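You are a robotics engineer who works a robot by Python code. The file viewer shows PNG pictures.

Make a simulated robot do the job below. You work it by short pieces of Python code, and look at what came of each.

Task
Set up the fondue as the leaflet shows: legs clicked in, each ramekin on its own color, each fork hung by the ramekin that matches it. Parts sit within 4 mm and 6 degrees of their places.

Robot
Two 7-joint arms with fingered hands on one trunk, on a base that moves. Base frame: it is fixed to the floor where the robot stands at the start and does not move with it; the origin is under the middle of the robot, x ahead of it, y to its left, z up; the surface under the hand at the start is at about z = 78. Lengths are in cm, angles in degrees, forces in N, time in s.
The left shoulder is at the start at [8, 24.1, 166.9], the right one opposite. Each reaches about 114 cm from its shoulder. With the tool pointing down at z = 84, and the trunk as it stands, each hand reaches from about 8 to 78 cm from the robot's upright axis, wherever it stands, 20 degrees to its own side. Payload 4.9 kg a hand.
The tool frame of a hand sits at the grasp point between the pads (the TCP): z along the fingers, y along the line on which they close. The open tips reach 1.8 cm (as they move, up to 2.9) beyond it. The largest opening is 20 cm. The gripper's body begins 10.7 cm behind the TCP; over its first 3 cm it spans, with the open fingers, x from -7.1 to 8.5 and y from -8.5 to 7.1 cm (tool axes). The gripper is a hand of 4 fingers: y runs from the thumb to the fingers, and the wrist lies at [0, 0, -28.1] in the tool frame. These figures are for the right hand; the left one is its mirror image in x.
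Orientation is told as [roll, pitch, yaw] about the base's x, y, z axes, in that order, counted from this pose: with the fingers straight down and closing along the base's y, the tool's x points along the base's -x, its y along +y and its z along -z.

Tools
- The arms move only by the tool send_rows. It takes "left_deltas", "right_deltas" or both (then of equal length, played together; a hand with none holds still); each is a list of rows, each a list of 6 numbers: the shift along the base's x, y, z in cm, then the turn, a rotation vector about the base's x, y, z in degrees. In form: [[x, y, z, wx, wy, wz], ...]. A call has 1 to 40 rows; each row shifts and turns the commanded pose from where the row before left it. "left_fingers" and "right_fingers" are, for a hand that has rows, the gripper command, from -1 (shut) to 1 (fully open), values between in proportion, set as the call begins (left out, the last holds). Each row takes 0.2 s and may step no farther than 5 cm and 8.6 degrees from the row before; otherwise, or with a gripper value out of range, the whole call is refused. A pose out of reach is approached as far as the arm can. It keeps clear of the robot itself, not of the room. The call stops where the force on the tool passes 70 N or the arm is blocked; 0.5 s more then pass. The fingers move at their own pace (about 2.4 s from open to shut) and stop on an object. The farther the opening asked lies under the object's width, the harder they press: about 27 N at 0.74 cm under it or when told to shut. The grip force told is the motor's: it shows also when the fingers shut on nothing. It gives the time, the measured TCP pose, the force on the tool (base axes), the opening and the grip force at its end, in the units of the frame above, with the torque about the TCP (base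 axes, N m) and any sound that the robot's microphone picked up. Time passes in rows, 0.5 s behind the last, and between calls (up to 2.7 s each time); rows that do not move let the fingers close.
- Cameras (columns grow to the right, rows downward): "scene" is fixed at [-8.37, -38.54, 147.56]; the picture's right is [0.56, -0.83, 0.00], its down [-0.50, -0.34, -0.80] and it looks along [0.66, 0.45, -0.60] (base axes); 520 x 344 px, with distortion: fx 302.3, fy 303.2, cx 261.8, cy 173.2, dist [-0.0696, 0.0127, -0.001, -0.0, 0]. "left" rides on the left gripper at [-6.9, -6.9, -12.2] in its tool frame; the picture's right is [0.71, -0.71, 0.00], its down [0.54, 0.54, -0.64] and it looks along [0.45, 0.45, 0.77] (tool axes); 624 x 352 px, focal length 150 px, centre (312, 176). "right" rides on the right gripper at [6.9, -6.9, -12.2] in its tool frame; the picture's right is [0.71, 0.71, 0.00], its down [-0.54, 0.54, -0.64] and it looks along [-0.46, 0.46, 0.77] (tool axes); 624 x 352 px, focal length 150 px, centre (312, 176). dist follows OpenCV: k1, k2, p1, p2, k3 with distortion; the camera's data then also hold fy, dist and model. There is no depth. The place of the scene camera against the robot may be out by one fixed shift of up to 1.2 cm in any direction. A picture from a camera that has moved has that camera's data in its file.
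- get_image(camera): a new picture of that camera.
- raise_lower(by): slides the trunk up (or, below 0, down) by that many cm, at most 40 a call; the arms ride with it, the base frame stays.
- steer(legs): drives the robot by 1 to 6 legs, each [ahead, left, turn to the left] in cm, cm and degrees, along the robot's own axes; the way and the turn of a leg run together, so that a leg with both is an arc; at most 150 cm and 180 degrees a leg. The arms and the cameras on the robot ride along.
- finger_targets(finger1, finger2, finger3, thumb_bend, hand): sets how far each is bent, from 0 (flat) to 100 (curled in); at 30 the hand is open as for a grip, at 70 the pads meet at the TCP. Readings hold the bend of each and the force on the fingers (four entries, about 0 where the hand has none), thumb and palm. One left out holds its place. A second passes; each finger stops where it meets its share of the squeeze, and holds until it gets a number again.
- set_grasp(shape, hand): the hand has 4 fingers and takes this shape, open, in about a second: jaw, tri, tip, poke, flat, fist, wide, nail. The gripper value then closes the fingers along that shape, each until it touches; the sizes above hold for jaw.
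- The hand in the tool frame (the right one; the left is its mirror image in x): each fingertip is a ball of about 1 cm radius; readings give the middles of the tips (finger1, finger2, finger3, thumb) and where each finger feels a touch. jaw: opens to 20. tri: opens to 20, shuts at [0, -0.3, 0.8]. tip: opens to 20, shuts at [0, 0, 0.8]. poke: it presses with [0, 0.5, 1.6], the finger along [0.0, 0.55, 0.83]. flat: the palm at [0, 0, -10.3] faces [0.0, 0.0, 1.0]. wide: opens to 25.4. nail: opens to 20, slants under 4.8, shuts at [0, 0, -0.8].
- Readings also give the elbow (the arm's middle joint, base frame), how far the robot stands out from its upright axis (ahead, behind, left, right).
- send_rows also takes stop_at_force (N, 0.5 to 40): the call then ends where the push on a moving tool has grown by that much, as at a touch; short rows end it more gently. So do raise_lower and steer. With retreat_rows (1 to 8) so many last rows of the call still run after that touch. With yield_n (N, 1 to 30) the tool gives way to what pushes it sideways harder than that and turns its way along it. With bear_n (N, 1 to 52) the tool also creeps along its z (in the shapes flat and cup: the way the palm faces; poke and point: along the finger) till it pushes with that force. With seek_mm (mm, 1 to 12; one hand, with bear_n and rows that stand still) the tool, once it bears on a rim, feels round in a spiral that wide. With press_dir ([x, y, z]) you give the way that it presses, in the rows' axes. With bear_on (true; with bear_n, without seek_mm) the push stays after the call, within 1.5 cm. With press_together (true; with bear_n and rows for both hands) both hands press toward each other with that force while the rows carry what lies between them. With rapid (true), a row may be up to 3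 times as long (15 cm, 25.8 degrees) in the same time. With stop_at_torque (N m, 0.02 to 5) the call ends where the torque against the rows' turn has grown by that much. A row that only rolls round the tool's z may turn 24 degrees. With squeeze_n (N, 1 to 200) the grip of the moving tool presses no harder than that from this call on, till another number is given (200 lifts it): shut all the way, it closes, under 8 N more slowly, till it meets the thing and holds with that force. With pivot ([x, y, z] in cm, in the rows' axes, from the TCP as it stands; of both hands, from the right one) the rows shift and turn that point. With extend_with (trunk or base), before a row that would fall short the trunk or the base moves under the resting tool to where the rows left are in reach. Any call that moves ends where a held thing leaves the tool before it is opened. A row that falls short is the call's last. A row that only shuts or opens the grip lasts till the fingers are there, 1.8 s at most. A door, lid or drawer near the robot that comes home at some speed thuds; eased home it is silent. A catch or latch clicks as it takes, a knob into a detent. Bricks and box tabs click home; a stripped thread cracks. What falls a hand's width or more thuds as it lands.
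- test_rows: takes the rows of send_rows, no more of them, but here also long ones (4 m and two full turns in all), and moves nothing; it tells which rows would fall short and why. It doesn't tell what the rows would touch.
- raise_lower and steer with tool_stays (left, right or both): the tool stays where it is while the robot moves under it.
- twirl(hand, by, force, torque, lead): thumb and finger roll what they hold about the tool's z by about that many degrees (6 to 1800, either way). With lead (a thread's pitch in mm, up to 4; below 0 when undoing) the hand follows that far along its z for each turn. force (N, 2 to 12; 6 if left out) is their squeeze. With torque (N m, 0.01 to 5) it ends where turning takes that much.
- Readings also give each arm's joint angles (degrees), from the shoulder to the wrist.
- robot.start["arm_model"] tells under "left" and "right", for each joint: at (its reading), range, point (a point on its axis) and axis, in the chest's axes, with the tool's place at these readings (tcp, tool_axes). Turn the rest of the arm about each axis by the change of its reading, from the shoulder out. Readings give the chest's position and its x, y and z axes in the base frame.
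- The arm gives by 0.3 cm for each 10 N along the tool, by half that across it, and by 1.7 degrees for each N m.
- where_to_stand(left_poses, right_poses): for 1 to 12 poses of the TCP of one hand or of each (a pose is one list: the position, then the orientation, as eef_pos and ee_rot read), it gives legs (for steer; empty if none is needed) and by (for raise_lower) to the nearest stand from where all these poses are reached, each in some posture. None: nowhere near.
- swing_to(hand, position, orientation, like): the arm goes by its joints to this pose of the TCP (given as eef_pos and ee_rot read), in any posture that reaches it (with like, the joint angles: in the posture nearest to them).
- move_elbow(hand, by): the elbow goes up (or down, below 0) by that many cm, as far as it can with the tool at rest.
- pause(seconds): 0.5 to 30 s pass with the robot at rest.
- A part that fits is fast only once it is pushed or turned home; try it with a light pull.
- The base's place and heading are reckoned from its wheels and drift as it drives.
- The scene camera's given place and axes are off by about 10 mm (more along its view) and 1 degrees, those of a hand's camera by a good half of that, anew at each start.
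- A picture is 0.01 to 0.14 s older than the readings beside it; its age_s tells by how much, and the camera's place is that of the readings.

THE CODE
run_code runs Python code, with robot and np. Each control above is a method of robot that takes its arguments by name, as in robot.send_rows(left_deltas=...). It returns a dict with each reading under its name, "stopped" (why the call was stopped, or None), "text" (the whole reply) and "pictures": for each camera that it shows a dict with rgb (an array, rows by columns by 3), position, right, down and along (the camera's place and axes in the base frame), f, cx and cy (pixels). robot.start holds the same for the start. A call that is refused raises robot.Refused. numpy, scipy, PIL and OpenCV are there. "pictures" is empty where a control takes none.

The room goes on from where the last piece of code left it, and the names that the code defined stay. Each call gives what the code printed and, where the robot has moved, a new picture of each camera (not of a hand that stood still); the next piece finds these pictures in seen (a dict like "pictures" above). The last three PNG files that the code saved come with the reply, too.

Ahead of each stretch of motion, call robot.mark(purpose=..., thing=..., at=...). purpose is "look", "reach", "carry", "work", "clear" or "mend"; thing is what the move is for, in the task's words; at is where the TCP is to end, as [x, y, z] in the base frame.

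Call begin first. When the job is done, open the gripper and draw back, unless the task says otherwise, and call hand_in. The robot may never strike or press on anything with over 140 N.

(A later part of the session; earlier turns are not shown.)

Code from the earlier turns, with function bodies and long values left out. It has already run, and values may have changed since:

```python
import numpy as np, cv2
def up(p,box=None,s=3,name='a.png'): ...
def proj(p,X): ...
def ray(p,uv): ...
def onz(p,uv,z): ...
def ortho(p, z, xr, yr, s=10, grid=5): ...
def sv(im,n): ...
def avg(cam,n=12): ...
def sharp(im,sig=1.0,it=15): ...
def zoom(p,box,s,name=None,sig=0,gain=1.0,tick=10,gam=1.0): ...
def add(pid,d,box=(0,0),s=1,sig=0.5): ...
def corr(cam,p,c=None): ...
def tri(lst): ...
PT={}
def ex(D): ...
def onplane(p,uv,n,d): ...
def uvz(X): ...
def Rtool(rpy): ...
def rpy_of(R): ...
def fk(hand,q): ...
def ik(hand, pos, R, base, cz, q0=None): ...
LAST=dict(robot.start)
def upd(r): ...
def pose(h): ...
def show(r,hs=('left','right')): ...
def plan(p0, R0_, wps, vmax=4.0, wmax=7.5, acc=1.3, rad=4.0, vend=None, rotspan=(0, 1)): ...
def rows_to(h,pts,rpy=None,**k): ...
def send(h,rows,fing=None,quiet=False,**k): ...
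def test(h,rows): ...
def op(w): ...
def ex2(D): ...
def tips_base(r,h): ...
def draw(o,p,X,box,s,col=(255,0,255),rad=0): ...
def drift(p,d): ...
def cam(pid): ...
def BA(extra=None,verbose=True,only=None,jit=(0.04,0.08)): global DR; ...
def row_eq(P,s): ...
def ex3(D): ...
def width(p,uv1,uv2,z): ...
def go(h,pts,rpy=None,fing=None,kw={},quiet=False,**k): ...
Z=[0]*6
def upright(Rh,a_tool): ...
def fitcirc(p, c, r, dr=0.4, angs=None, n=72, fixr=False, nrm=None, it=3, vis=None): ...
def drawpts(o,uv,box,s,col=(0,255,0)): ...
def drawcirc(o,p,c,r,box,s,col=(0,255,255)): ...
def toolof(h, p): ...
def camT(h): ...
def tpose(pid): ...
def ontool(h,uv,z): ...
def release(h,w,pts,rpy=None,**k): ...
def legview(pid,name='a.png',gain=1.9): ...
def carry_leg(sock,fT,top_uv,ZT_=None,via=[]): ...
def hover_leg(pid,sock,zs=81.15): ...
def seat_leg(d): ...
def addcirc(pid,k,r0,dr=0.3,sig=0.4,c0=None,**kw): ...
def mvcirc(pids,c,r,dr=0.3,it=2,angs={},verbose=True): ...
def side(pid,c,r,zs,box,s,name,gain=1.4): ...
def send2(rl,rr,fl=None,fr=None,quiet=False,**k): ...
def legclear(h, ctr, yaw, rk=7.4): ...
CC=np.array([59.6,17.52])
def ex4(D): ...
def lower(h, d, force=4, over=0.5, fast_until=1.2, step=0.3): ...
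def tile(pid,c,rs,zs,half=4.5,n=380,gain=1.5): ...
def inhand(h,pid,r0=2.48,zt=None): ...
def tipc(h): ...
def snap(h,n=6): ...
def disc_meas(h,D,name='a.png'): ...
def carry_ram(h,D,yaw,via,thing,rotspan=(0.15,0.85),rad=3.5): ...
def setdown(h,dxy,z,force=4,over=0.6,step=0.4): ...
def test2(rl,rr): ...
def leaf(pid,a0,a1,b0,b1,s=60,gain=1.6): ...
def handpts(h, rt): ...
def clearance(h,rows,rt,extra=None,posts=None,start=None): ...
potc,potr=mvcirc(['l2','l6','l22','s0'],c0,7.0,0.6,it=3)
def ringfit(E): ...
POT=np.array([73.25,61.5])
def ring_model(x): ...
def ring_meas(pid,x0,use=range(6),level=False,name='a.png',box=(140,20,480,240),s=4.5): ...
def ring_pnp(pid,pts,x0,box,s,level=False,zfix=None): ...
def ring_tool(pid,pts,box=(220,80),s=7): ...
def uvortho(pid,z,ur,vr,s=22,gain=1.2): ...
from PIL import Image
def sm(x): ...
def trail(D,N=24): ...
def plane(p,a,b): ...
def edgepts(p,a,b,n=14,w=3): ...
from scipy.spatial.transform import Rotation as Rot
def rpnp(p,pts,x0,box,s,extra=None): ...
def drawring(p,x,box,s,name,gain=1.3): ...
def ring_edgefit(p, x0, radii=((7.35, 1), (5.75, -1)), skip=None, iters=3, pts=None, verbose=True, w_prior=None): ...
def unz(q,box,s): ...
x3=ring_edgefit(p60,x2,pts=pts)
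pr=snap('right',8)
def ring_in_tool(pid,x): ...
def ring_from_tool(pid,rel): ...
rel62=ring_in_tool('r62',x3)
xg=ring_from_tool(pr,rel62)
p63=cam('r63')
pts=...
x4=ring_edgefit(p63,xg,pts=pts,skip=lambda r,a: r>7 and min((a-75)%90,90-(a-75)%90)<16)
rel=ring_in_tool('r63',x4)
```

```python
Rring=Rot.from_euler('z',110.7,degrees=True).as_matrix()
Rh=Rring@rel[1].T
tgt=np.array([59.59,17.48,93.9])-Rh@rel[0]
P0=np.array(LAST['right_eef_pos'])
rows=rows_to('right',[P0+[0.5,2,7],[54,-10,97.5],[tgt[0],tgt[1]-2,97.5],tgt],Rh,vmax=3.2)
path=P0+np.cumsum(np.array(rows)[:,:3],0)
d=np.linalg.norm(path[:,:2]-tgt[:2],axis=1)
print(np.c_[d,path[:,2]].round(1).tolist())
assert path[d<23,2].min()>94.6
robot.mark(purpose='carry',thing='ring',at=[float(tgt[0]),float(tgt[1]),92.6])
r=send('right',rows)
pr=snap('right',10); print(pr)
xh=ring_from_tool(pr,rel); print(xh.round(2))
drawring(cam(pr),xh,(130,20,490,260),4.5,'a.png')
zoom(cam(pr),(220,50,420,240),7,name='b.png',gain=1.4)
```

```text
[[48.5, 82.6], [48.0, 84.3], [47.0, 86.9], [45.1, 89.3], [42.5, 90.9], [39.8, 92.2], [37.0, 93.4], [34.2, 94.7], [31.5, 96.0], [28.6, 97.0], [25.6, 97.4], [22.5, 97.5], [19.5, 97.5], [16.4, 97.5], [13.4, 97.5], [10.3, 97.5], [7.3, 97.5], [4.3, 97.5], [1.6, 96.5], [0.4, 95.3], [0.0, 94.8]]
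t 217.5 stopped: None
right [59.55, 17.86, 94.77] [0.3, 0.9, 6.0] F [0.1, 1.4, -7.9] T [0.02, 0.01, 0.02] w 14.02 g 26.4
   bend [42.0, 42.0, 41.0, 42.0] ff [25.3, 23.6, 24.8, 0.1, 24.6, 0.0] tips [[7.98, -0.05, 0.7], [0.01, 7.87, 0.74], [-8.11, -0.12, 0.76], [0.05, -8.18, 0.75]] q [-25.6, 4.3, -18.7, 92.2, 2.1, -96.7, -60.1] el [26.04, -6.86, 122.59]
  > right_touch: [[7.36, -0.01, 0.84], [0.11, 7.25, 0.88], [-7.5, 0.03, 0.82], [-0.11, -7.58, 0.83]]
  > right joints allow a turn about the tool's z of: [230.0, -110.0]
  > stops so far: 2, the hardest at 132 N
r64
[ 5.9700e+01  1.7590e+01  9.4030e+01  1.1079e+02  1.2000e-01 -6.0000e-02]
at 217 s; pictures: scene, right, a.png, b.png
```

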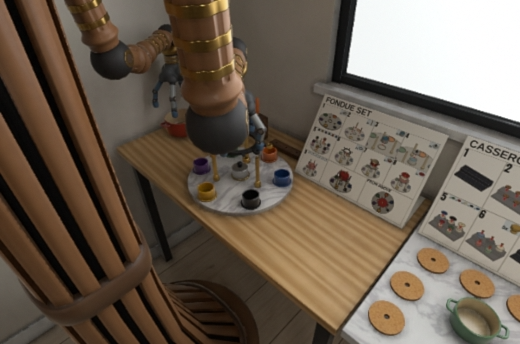

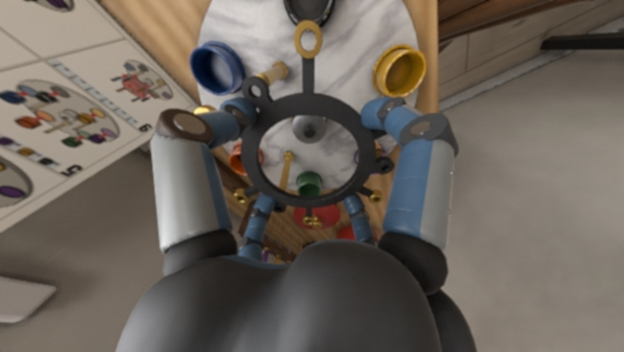

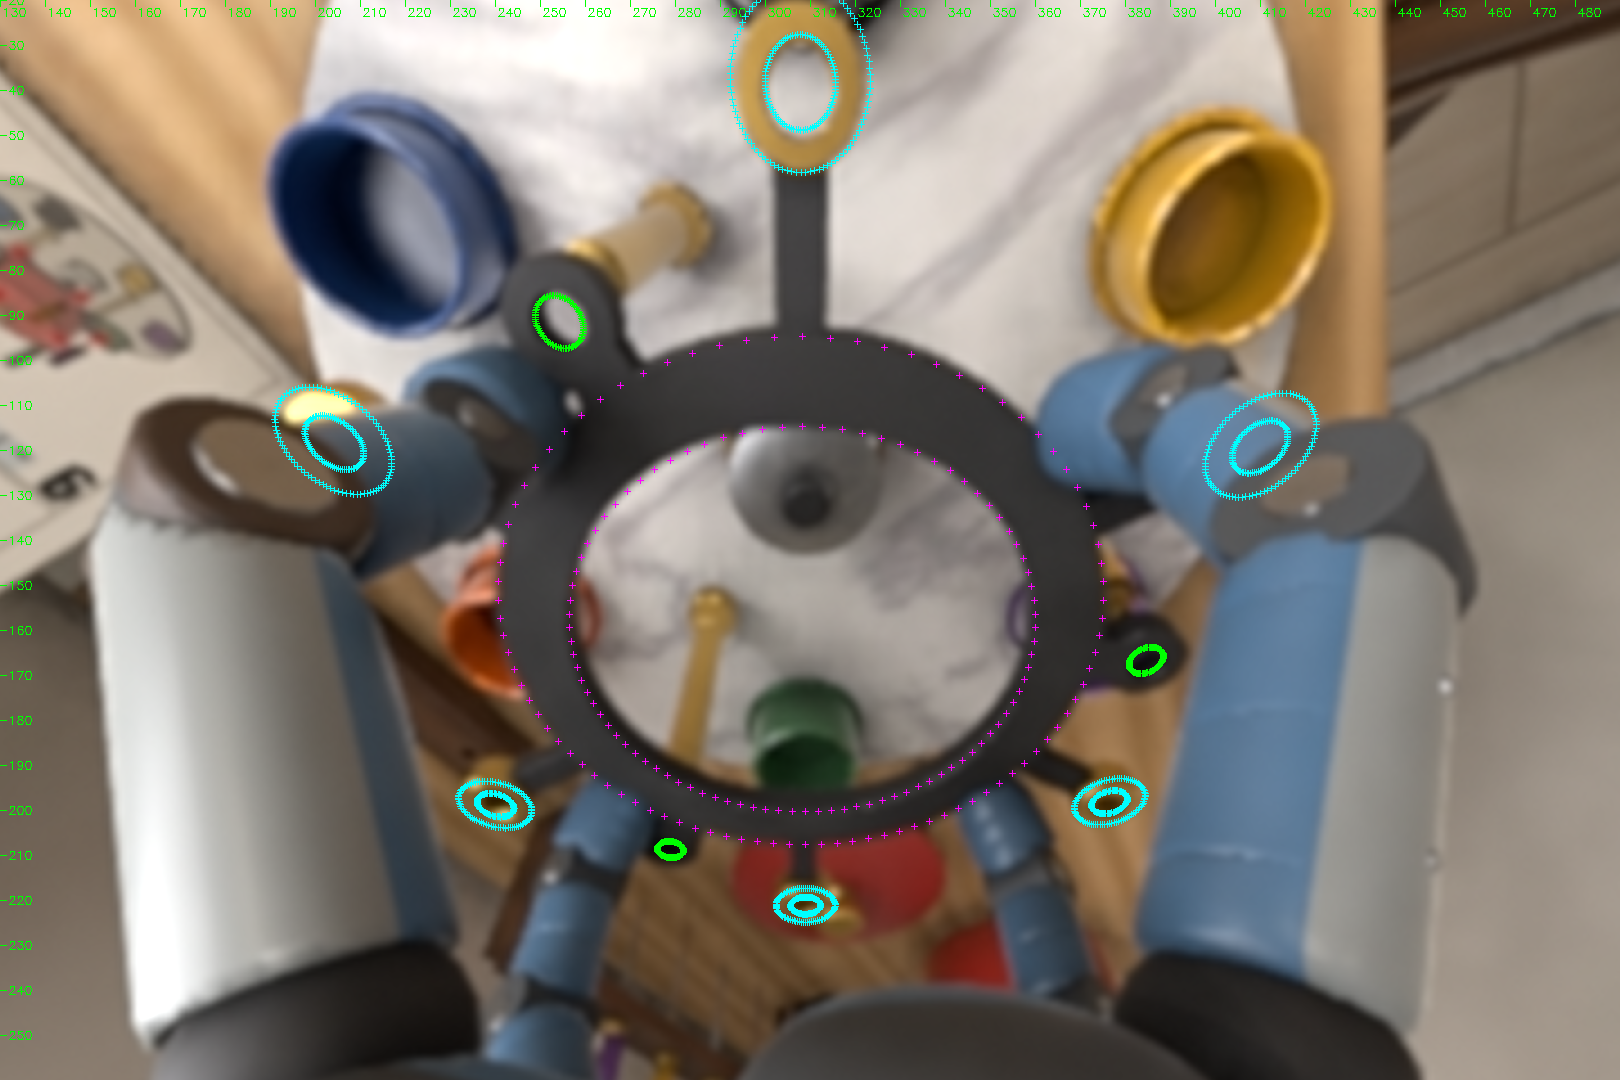

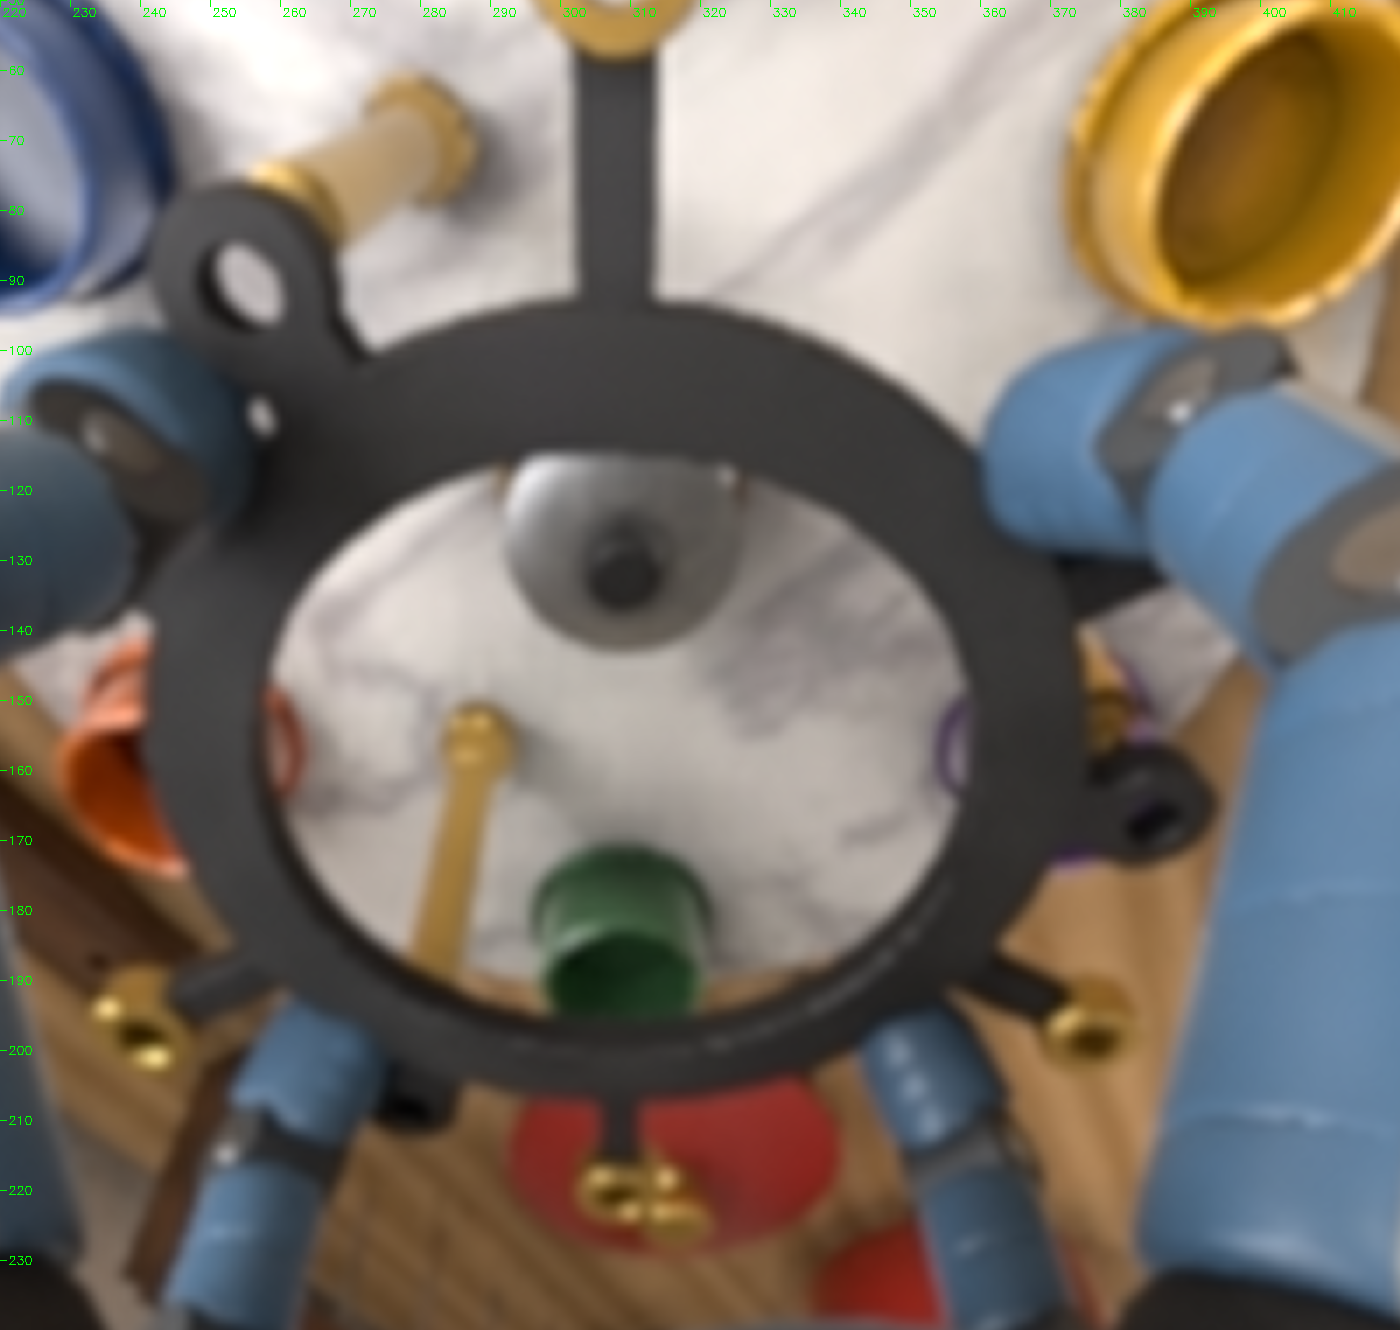

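```python
np.set_printoptions(suppress=True)
p64=cam('r64')
def legov(p,box,s,name,d=(0,0),gain=1.5,x=None):
    o=zoom(p,box,s,gain=gain)
    a=np.radians(np.arange(0,360,15)); C=np.c_[np.cos(a),np.sin(a),0*a]
    for k in ('SA','SB','SC'):
        c=np.array(PT[k]); c=c+np.r_[d,0]
        for z,r0,col in ((79.6,1.3,(255,0,0)),(80.67,1.1,(255,0,255)),(90.75,0.8,(0,0,255)),(91.98,0.25,(255,255,0))):
            draw(o,p,np.r_[c[:2],z]+C*r0,box,s,col=col)
    if x is not None:
        E,G,R=ring_model(x)
        for g in G:
            draw(o,p,g+C*0.42,box,s,col=(0,255,0)); draw(o,p,g+C*1.0,box,s,col=(0,255,0))
    sv(o,name)
legov(p64,(235,55,300,110),18,'a.png',x=xh)
legov(p64,(265,140,310,215),14,'b.png',x=xh)
legov(p64,(355,130,405,180),20,'c.png',x=xh)
```

```text
at 217 s; pictures: a.png, b.png, c.png
```

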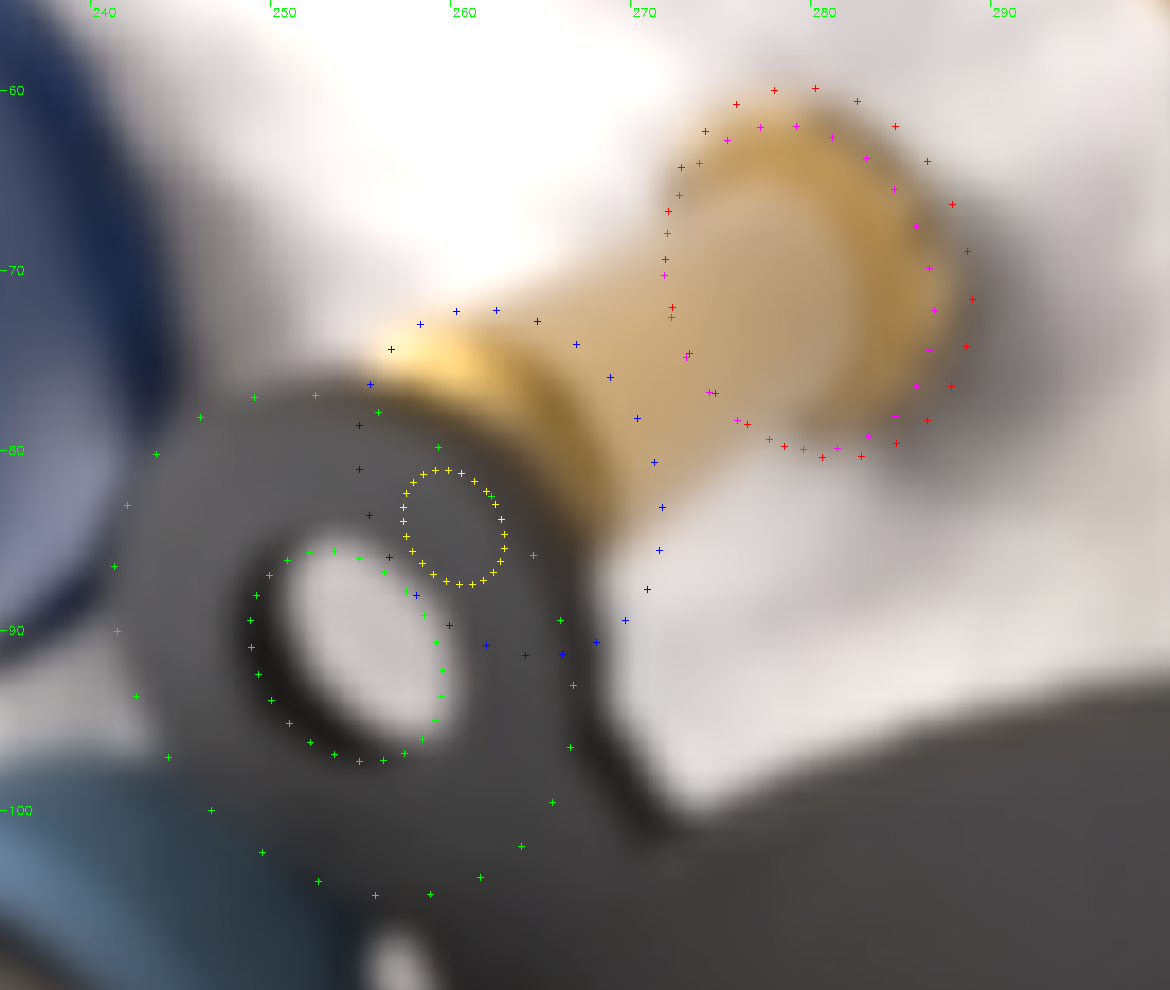

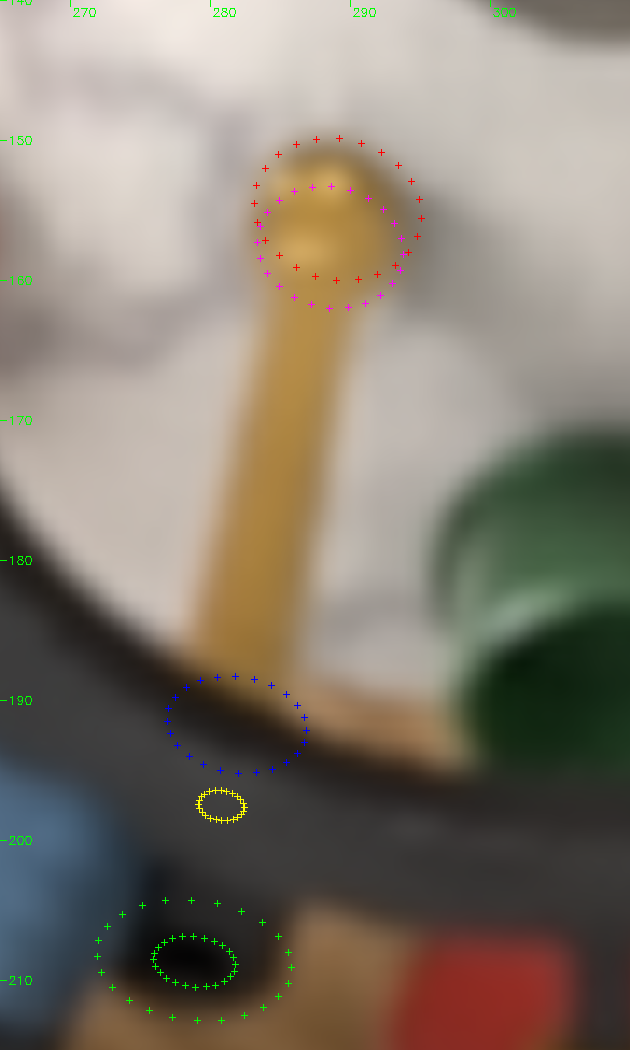

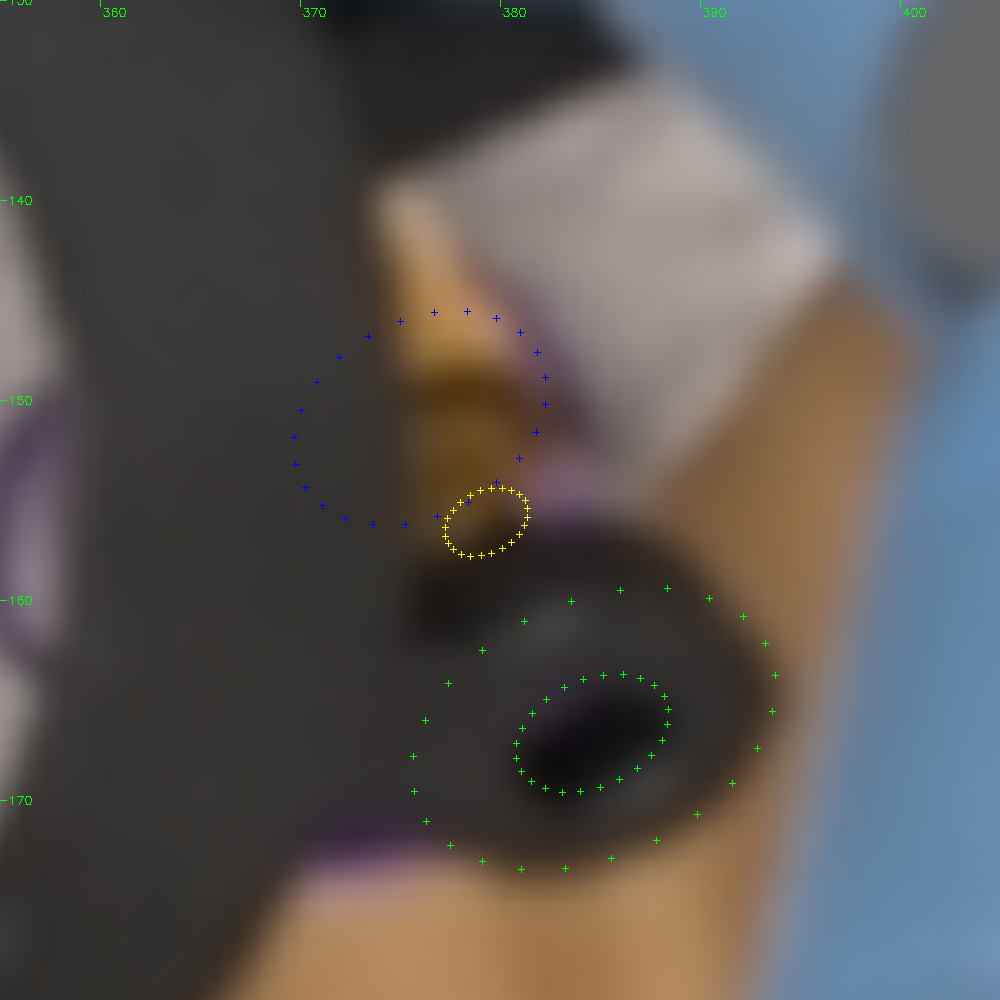

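```python
rows=[[-0.055,-0.155,-0.3,0,0,-0.1],[0,0,-0.4,0,0,0],[0,0,-0.3,0,0,0]]+[[0,0,-0.22,0,0,0]]*9
r=send('right',rows,stop_at_force=7)
pr=snap('right',10); print(pr)
xh=ring_from_tool(pr,rel); print(xh.round(2))
zoom(cam(pr),(220,50,420,240),7,name='b.png',gain=1.4)
```

```text
t 219.8 stopped: stopped in row 9 (right hand): the force on the tool changed by as much as was asked; the commanded pose now lies on the row's line, as far along as the tool got
right [59.42, 17.69, 93.05] [0.4, 0.7, 5.9] F [-1.8, 0.1, -6.5] T [0.05, -0.1, 0.01] w 13.99 g 27.4
   bend [42.0, 42.0, 41.0, 42.0] ff [25.6, 23.5, 24.6, 0.0, 25.4, 0.0] tips [[7.98, -0.05, 0.7], [0.01, 7.87, 0.74], [-8.11, -0.12, 0.76], [0.05, -8.18, 0.75]] q [-25.5, 4.0, -18.7, 90.1, 1.8, -94.2, -60.2] el [25.49, -6.73, 122.48]
  > right_touch: [[7.34, 0.04, 0.8], [0.16, 7.19, 0.7], [-7.53, -0.18, 0.83], [-0.15, -7.6, 0.81]]
  > right joints allow a turn about the tool's z of: [230.0, -110.0]
  > stops so far: 2, the hardest at 132 N
  > stopped in row 9 (right hand): the force on the tool changed by as much as was asked; the commanded pose now lies on the row's line, as far along as the tool got
r65
[ 59.52  17.51  92.15 110.82   0.1   -0.19]
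at 220 s; pictures: scene, right, b.png
```

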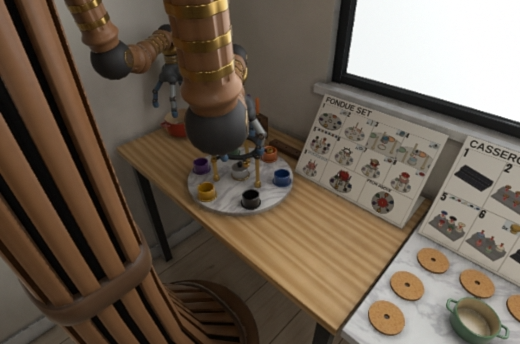

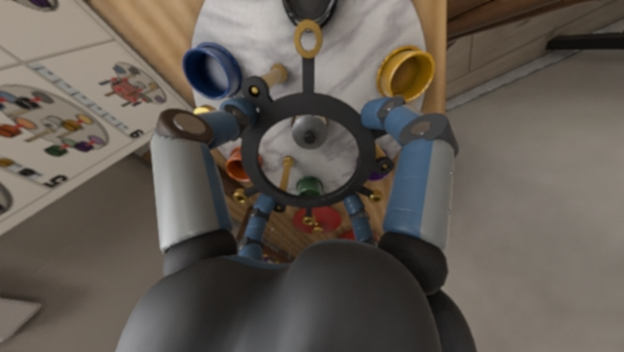

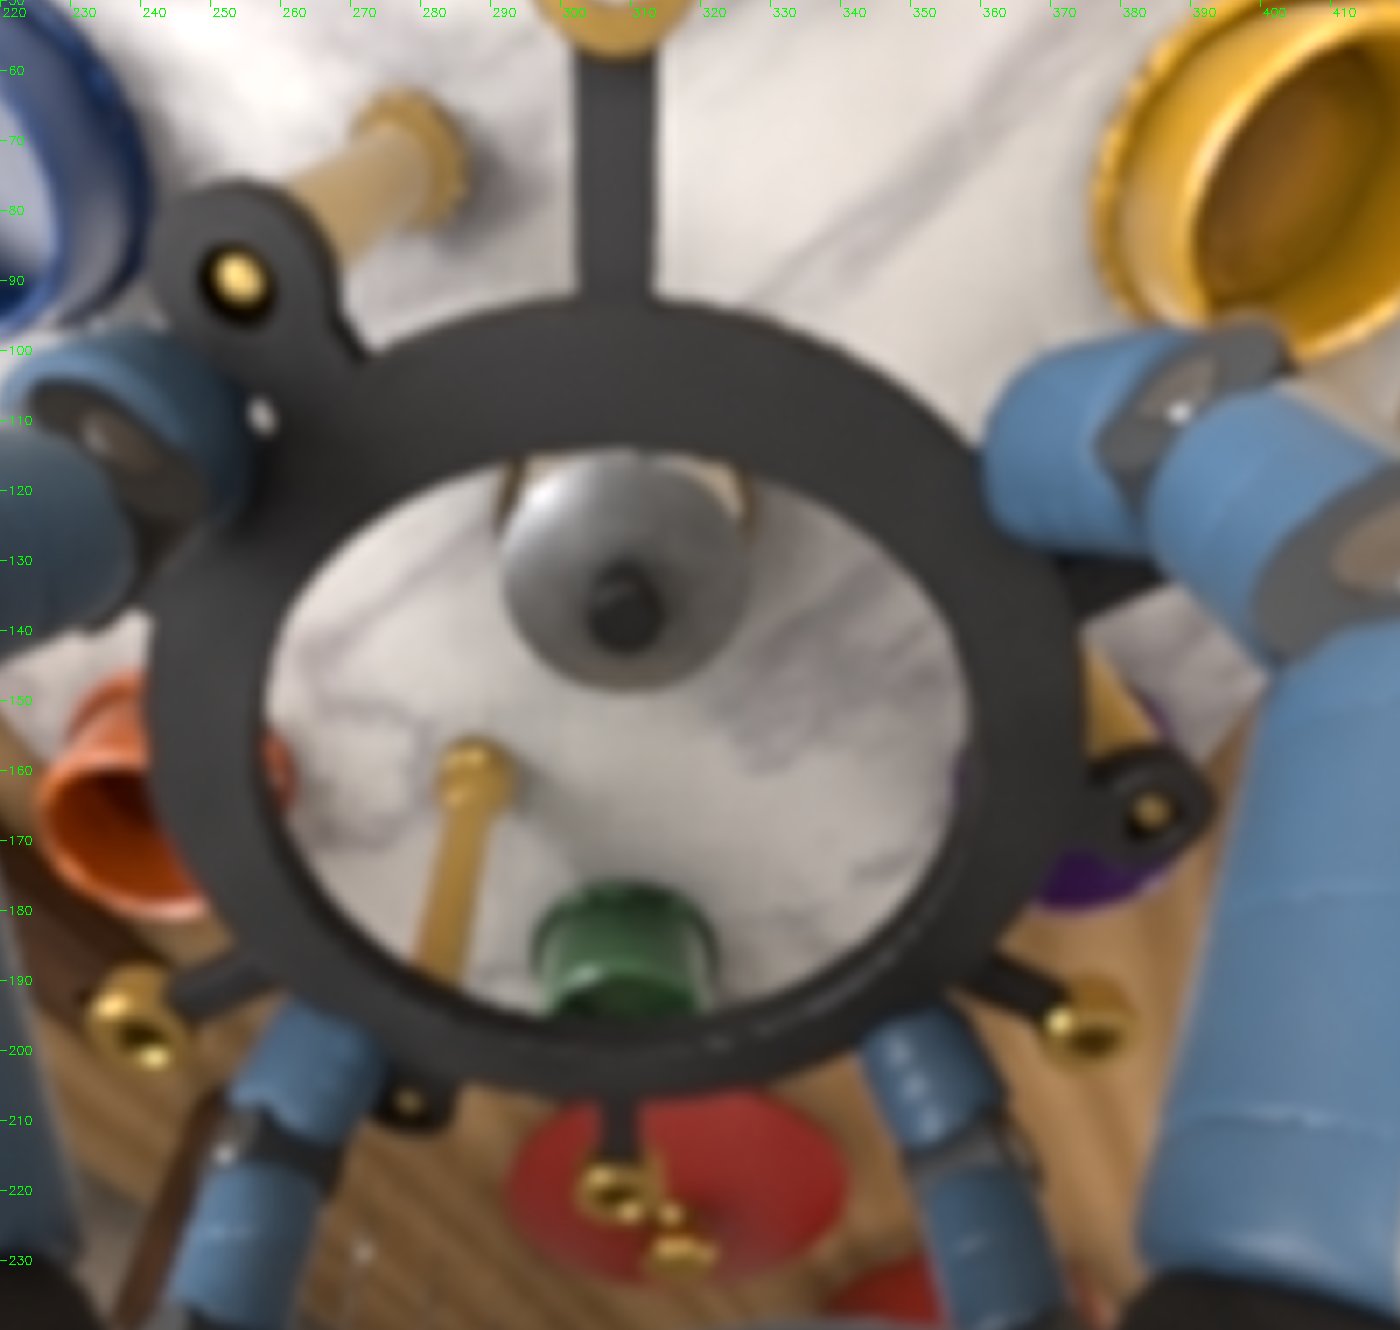

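```python
r=send('right',[[0,0,-0.15,0,0,0]]*6,stop_at_force=14)
pr=snap('right',10); print(pr)
xh=ring_from_tool(pr,rel); print(xh.round(2))
zoom(cam(pr),(220,50,420,240),7,name='b.png',gain=1.4)
```

```text
t 221.3 stopped: stopped in row 5 (right hand): the force on the tool changed by as much as was asked; the commanded pose now lies on the row's line, as far along as the tool got
right [59.42, 17.7, 93.04] [0.2, 0.7, 5.8] F [-1.5, -1.2, -5.0] T [0.02, -0.04, 0.0] w 13.99 g 27.1
   bend [42.0, 42.0, 41.0, 42.0] ff [26.2, 23.5, 24.7, 0.0, 26.1, 0.1] tips [[7.98, -0.05, 0.7], [0.01, 7.87, 0.74], [-8.11, -0.12, 0.76], [0.05, -8.18, 0.75]] q [-25.5, 4.0, -18.8, 90.1, 1.7, -94.1, -60.0] el [25.49, -6.73, 122.48]
  > right_touch: [[7.27, -0.1, 0.84], [0.16, 7.2, 0.83], [-7.54, -0.25, 0.81], [-0.13, -7.55, 0.88]]
  > right joints allow a turn about the tool's z of: [230.0, -110.0]
  > stops so far: 2, the hardest at 132 N
  > stopped in row 5 (right hand): the force on the tool changed by as much as was asked; the commanded pose now lies on the row's line, as far along as the tool got
r66
[ 59.58  17.53  92.11 110.77   0.1   -0.28]
at 221 s; pictures: scene, b.png
```

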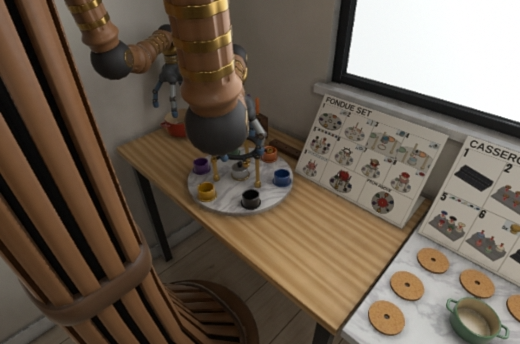

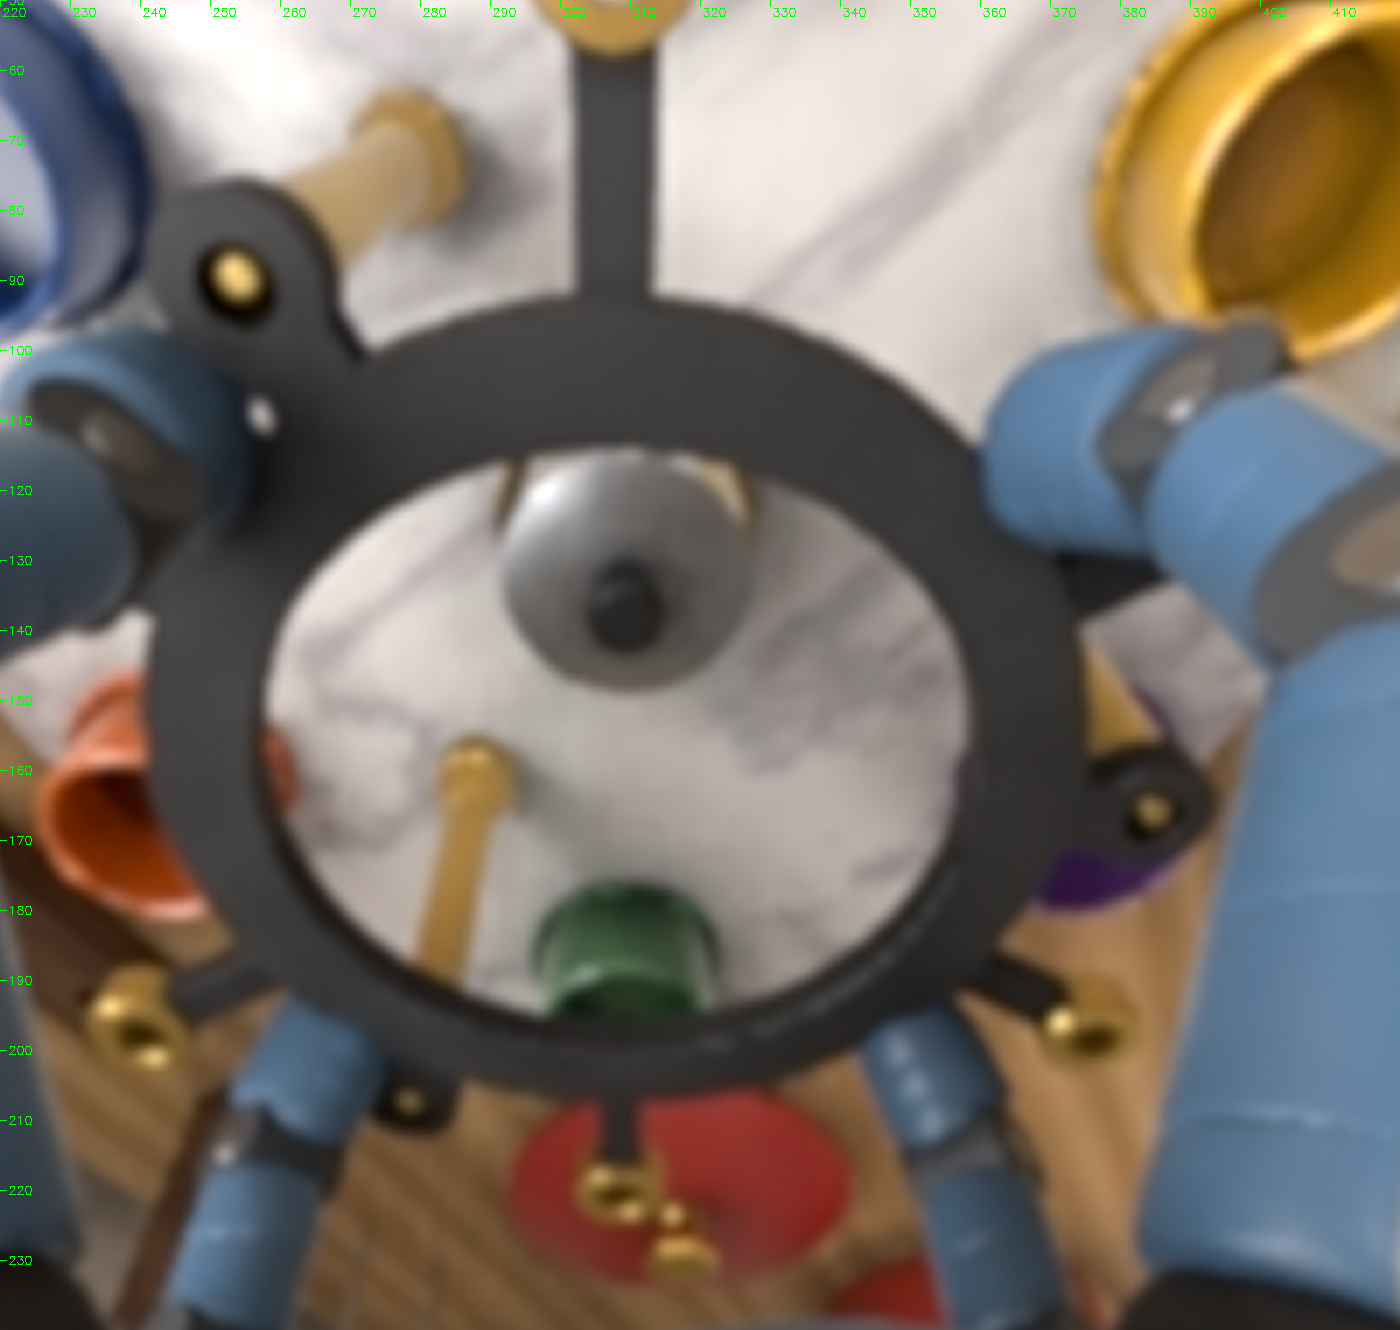

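```python
robot.mark(purpose='clear',thing='ring',at=[59.4,17.7,97])
r=send('right',[[0,0,-0.08,0,0,0],Z,Z,Z],fing=op(16.4))
pr=snap('right',10); print(pr)
zoom(cam(pr),(220,50,420,240),7,name='b.png',gain=1.4)
pl=snap('left',10); print(pl)
Image.fromarray(np.clip(cam(pl)['rgb'],0,255).astype(np.uint8)).resize((1872,1056),Image.LANCZOS).save('l.png')
```

```text
t 223.3 stopped: None
right [59.56, 17.73, 92.87] [0.6, 0.9, 5.8] F [-0.2, 0.3, -0.1] T [0.01, 0.0, -0.04] w 16.42 g 0.1
   bend [37.0, 37.0, 37.0, 37.0] ff [0.0, 0.0, 0.0, 0.0, 0.0, 0.1] tips [[9.19, -0.03, 0.75], [-0.05, 9.17, 0.74], [-9.18, 0.02, 0.8], [0.03, -9.19, 0.77]] q [-25.3, 4.2, -18.6, 89.7, 2.3, -94.0, -60.3] el [25.76, -6.79, 122.67]
  > left_mean force: [-0.37, 0.03, 0.46]
  > right_mean force: [-0.35, 0.25, 0.03]
  > right joints allow a turn about the tool's z of: [230.0, -110.0]
  > stops so far: 2, the hardest at 132 N
r67
l68
at 223 s; pictures: scene, right, b.png, l.png
```

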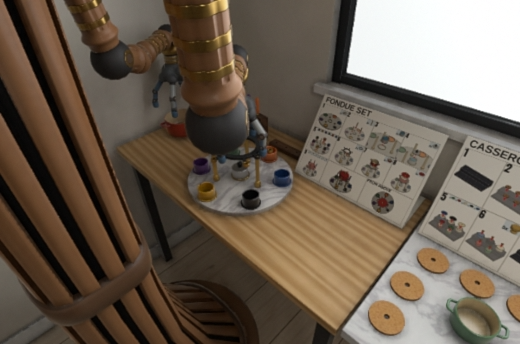

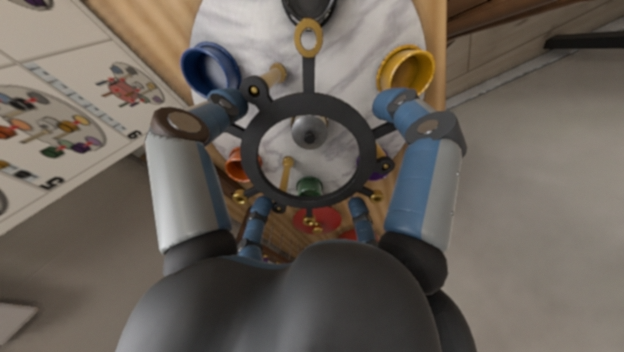

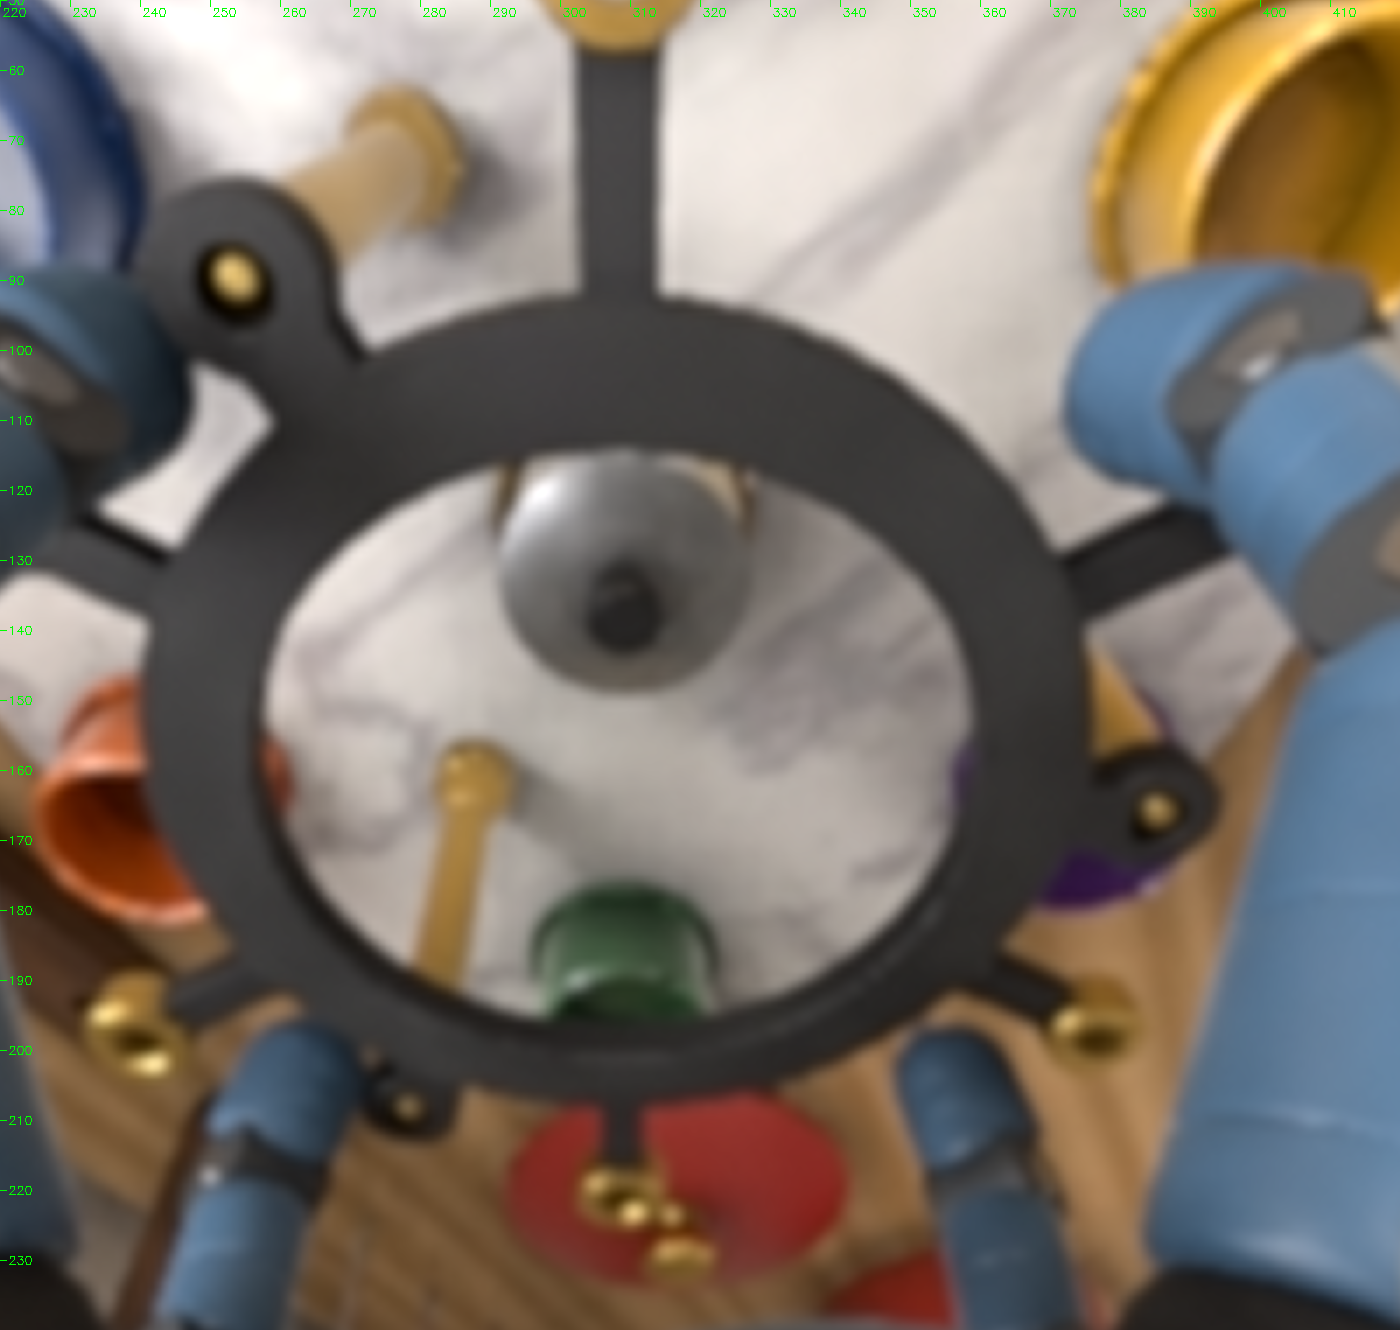

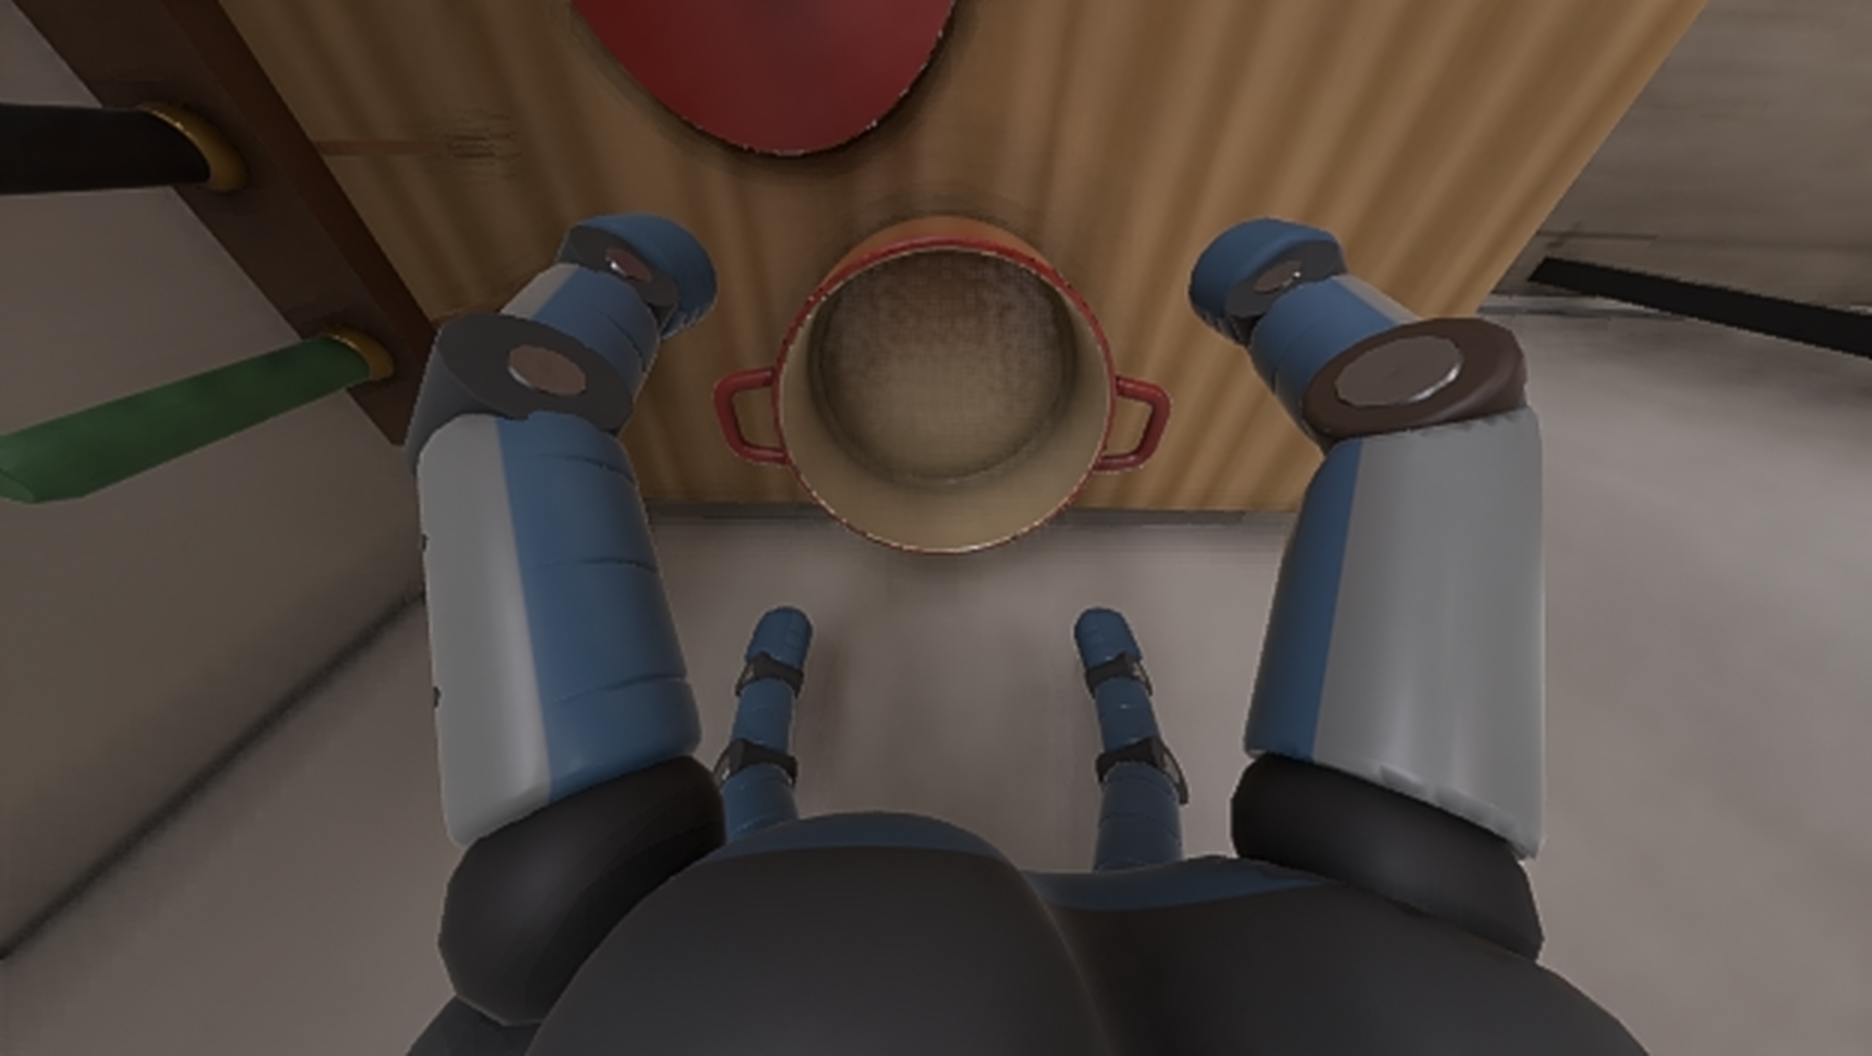

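```python
p67=cam('r67'); b7=(220,50,420,240)
pts={k:unz(q,b7,7) for k,q in {'e0':(1090,1040),'e5':(622,1196),'e4':(133,1043),'g1':(235,282),'g0':(1155,817),'g2':(406,1110)}.items()}
xR=ring_edgefit(p67,ring_from_tool('r67',rel),pts=pts)
pl_=cam('l68')
for rr,zz in ((7.65,85.15),):
    print(fitcirc(pl_,np.r_[POT[:2],zz],rr,dr=0.25,angs=np.radians(np.r_[30:135:5]) if False else None))
o=zoom(pl_,(225,60,405,200),8,gain=1.8)
a=np.radians(np.arange(0,360,6)); C=np.c_[np.cos(a),np.sin(a),0*a]
draw(o,pl_,np.r_[POT[:2],85.15]+7.65*C,(225,60,405,200),8)
draw(o,pl_,np.r_[POT[:2],77.9]+6.6*C,(225,60,405,200),8,col=(0,255,255))
sv(o,'a.png')
print(potc, POT, tpose('l68')[0])
```

```text
edgefit [ 59.61  17.48  92.25 110.     0.08   0.34] 164 rms 0.75
(array([73.31865176, 61.81403033, 85.15      ]), np.float64(7.467503593194378), np.float64(0.045565372503232116), array([[261.77112941, 149.60352392],
       [263.52762355, 153.50358272],
       [264.47942678, 157.498659  ],
       [267.68315127, 160.71546833],
       [270.25598595, 163.94162281],
       [272.8956939 , 167.00705102],
       [275.78383023, 169.81729991],
       [279.00984853, 172.26194514],
       [281.82701027, 174.97605639],
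       [285.81827463, 176.40063859],
       [289.16148212, 178.39044581],
       [292.93526598, 179.66623254],
       [296.52383464, 181.14084129],
       [300.32563547, 182.09315651],
       [304.1927871 , 182.69914471],
       [308.0032628 , 183.47133467],
       [311.91954485, 183.51504914],
       [315.81518368, 183.53584742],
       [319.73882156, 183.5008941 ],
       [323.55539724, 182.64261682],
       [327.37933306, 181.85783087],
       [331.16786564, 180.85661375],
       [334.89966273, 179.60632655],
       [338.31822198, 177.75852207],
       [342.1102477 , 176.32725045],
       [345.55035753, 174.29970097],
       [348.7136408 , 171.89989557],
       [351.99426204, 169.47756867],
       [354.87918928, 166.64836937],
       [357.86921876, 163.73913548],
       [360.25187692, 160.4085196 ],
       [363.54426388, 157.21037159],
       [364.51922927, 153.22243942],
       [366.44220888, 149.3527576 ],
       [367.78867808, 145.25593422],
       [368.93939653, 140.99373107],
       [369.71012709, 136.57003095],
       [370.66528446, 131.89119559],
       [371.44807276, 126.93210521],
       [370.60799093, 122.18269142],
       [369.56801226, 117.31711673],
       [368.1856775 , 112.3660107 ],
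       [365.89381056, 107.6999492 ],
       [363.06089742, 103.20529291],
       [360.07985754,  98.56871352],
       [355.5046433 ,  95.3414394 ],
       [352.00370468,  90.60232601],
       [347.04026757,  87.50960775],
       [341.83990367,  84.62351447],
       [336.16140651,  82.57660295],
       [330.18569454,  81.36744763],
       [324.19821779,  80.20497365],
       [318.09536836,  79.49417524],
       [311.92600953,  79.49879721],
       [305.80426183,  80.2190309 ],
       [299.78494165,  81.39142742],
       [294.01277391,  83.31823535],
       [288.47461198,  85.64306698],
       [282.72112649,  87.49802223],
       [277.02797881,  89.68830744],
       [273.04336827,  94.17531384],
       [270.40650604,  99.63855212],
       [266.28250098, 103.27857345],
       [264.16511106, 108.37310766],
       [260.92970252, 112.48557366],
       [259.67648737, 117.57386693],
       [259.56469653, 122.82490575],
       [257.33039076, 127.11437258],
       [258.66365584, 132.21803388],
       [258.92467331, 136.78628384],
       [259.43303126, 141.21105744],
       [260.60939651, 145.48686478]]))
[73.16050299 61.50234013 85.1437257 ] [73.25 61.5 ] [73.32417729 61.60289629 91.91028512]
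at 223 s; pictures: a.png
```

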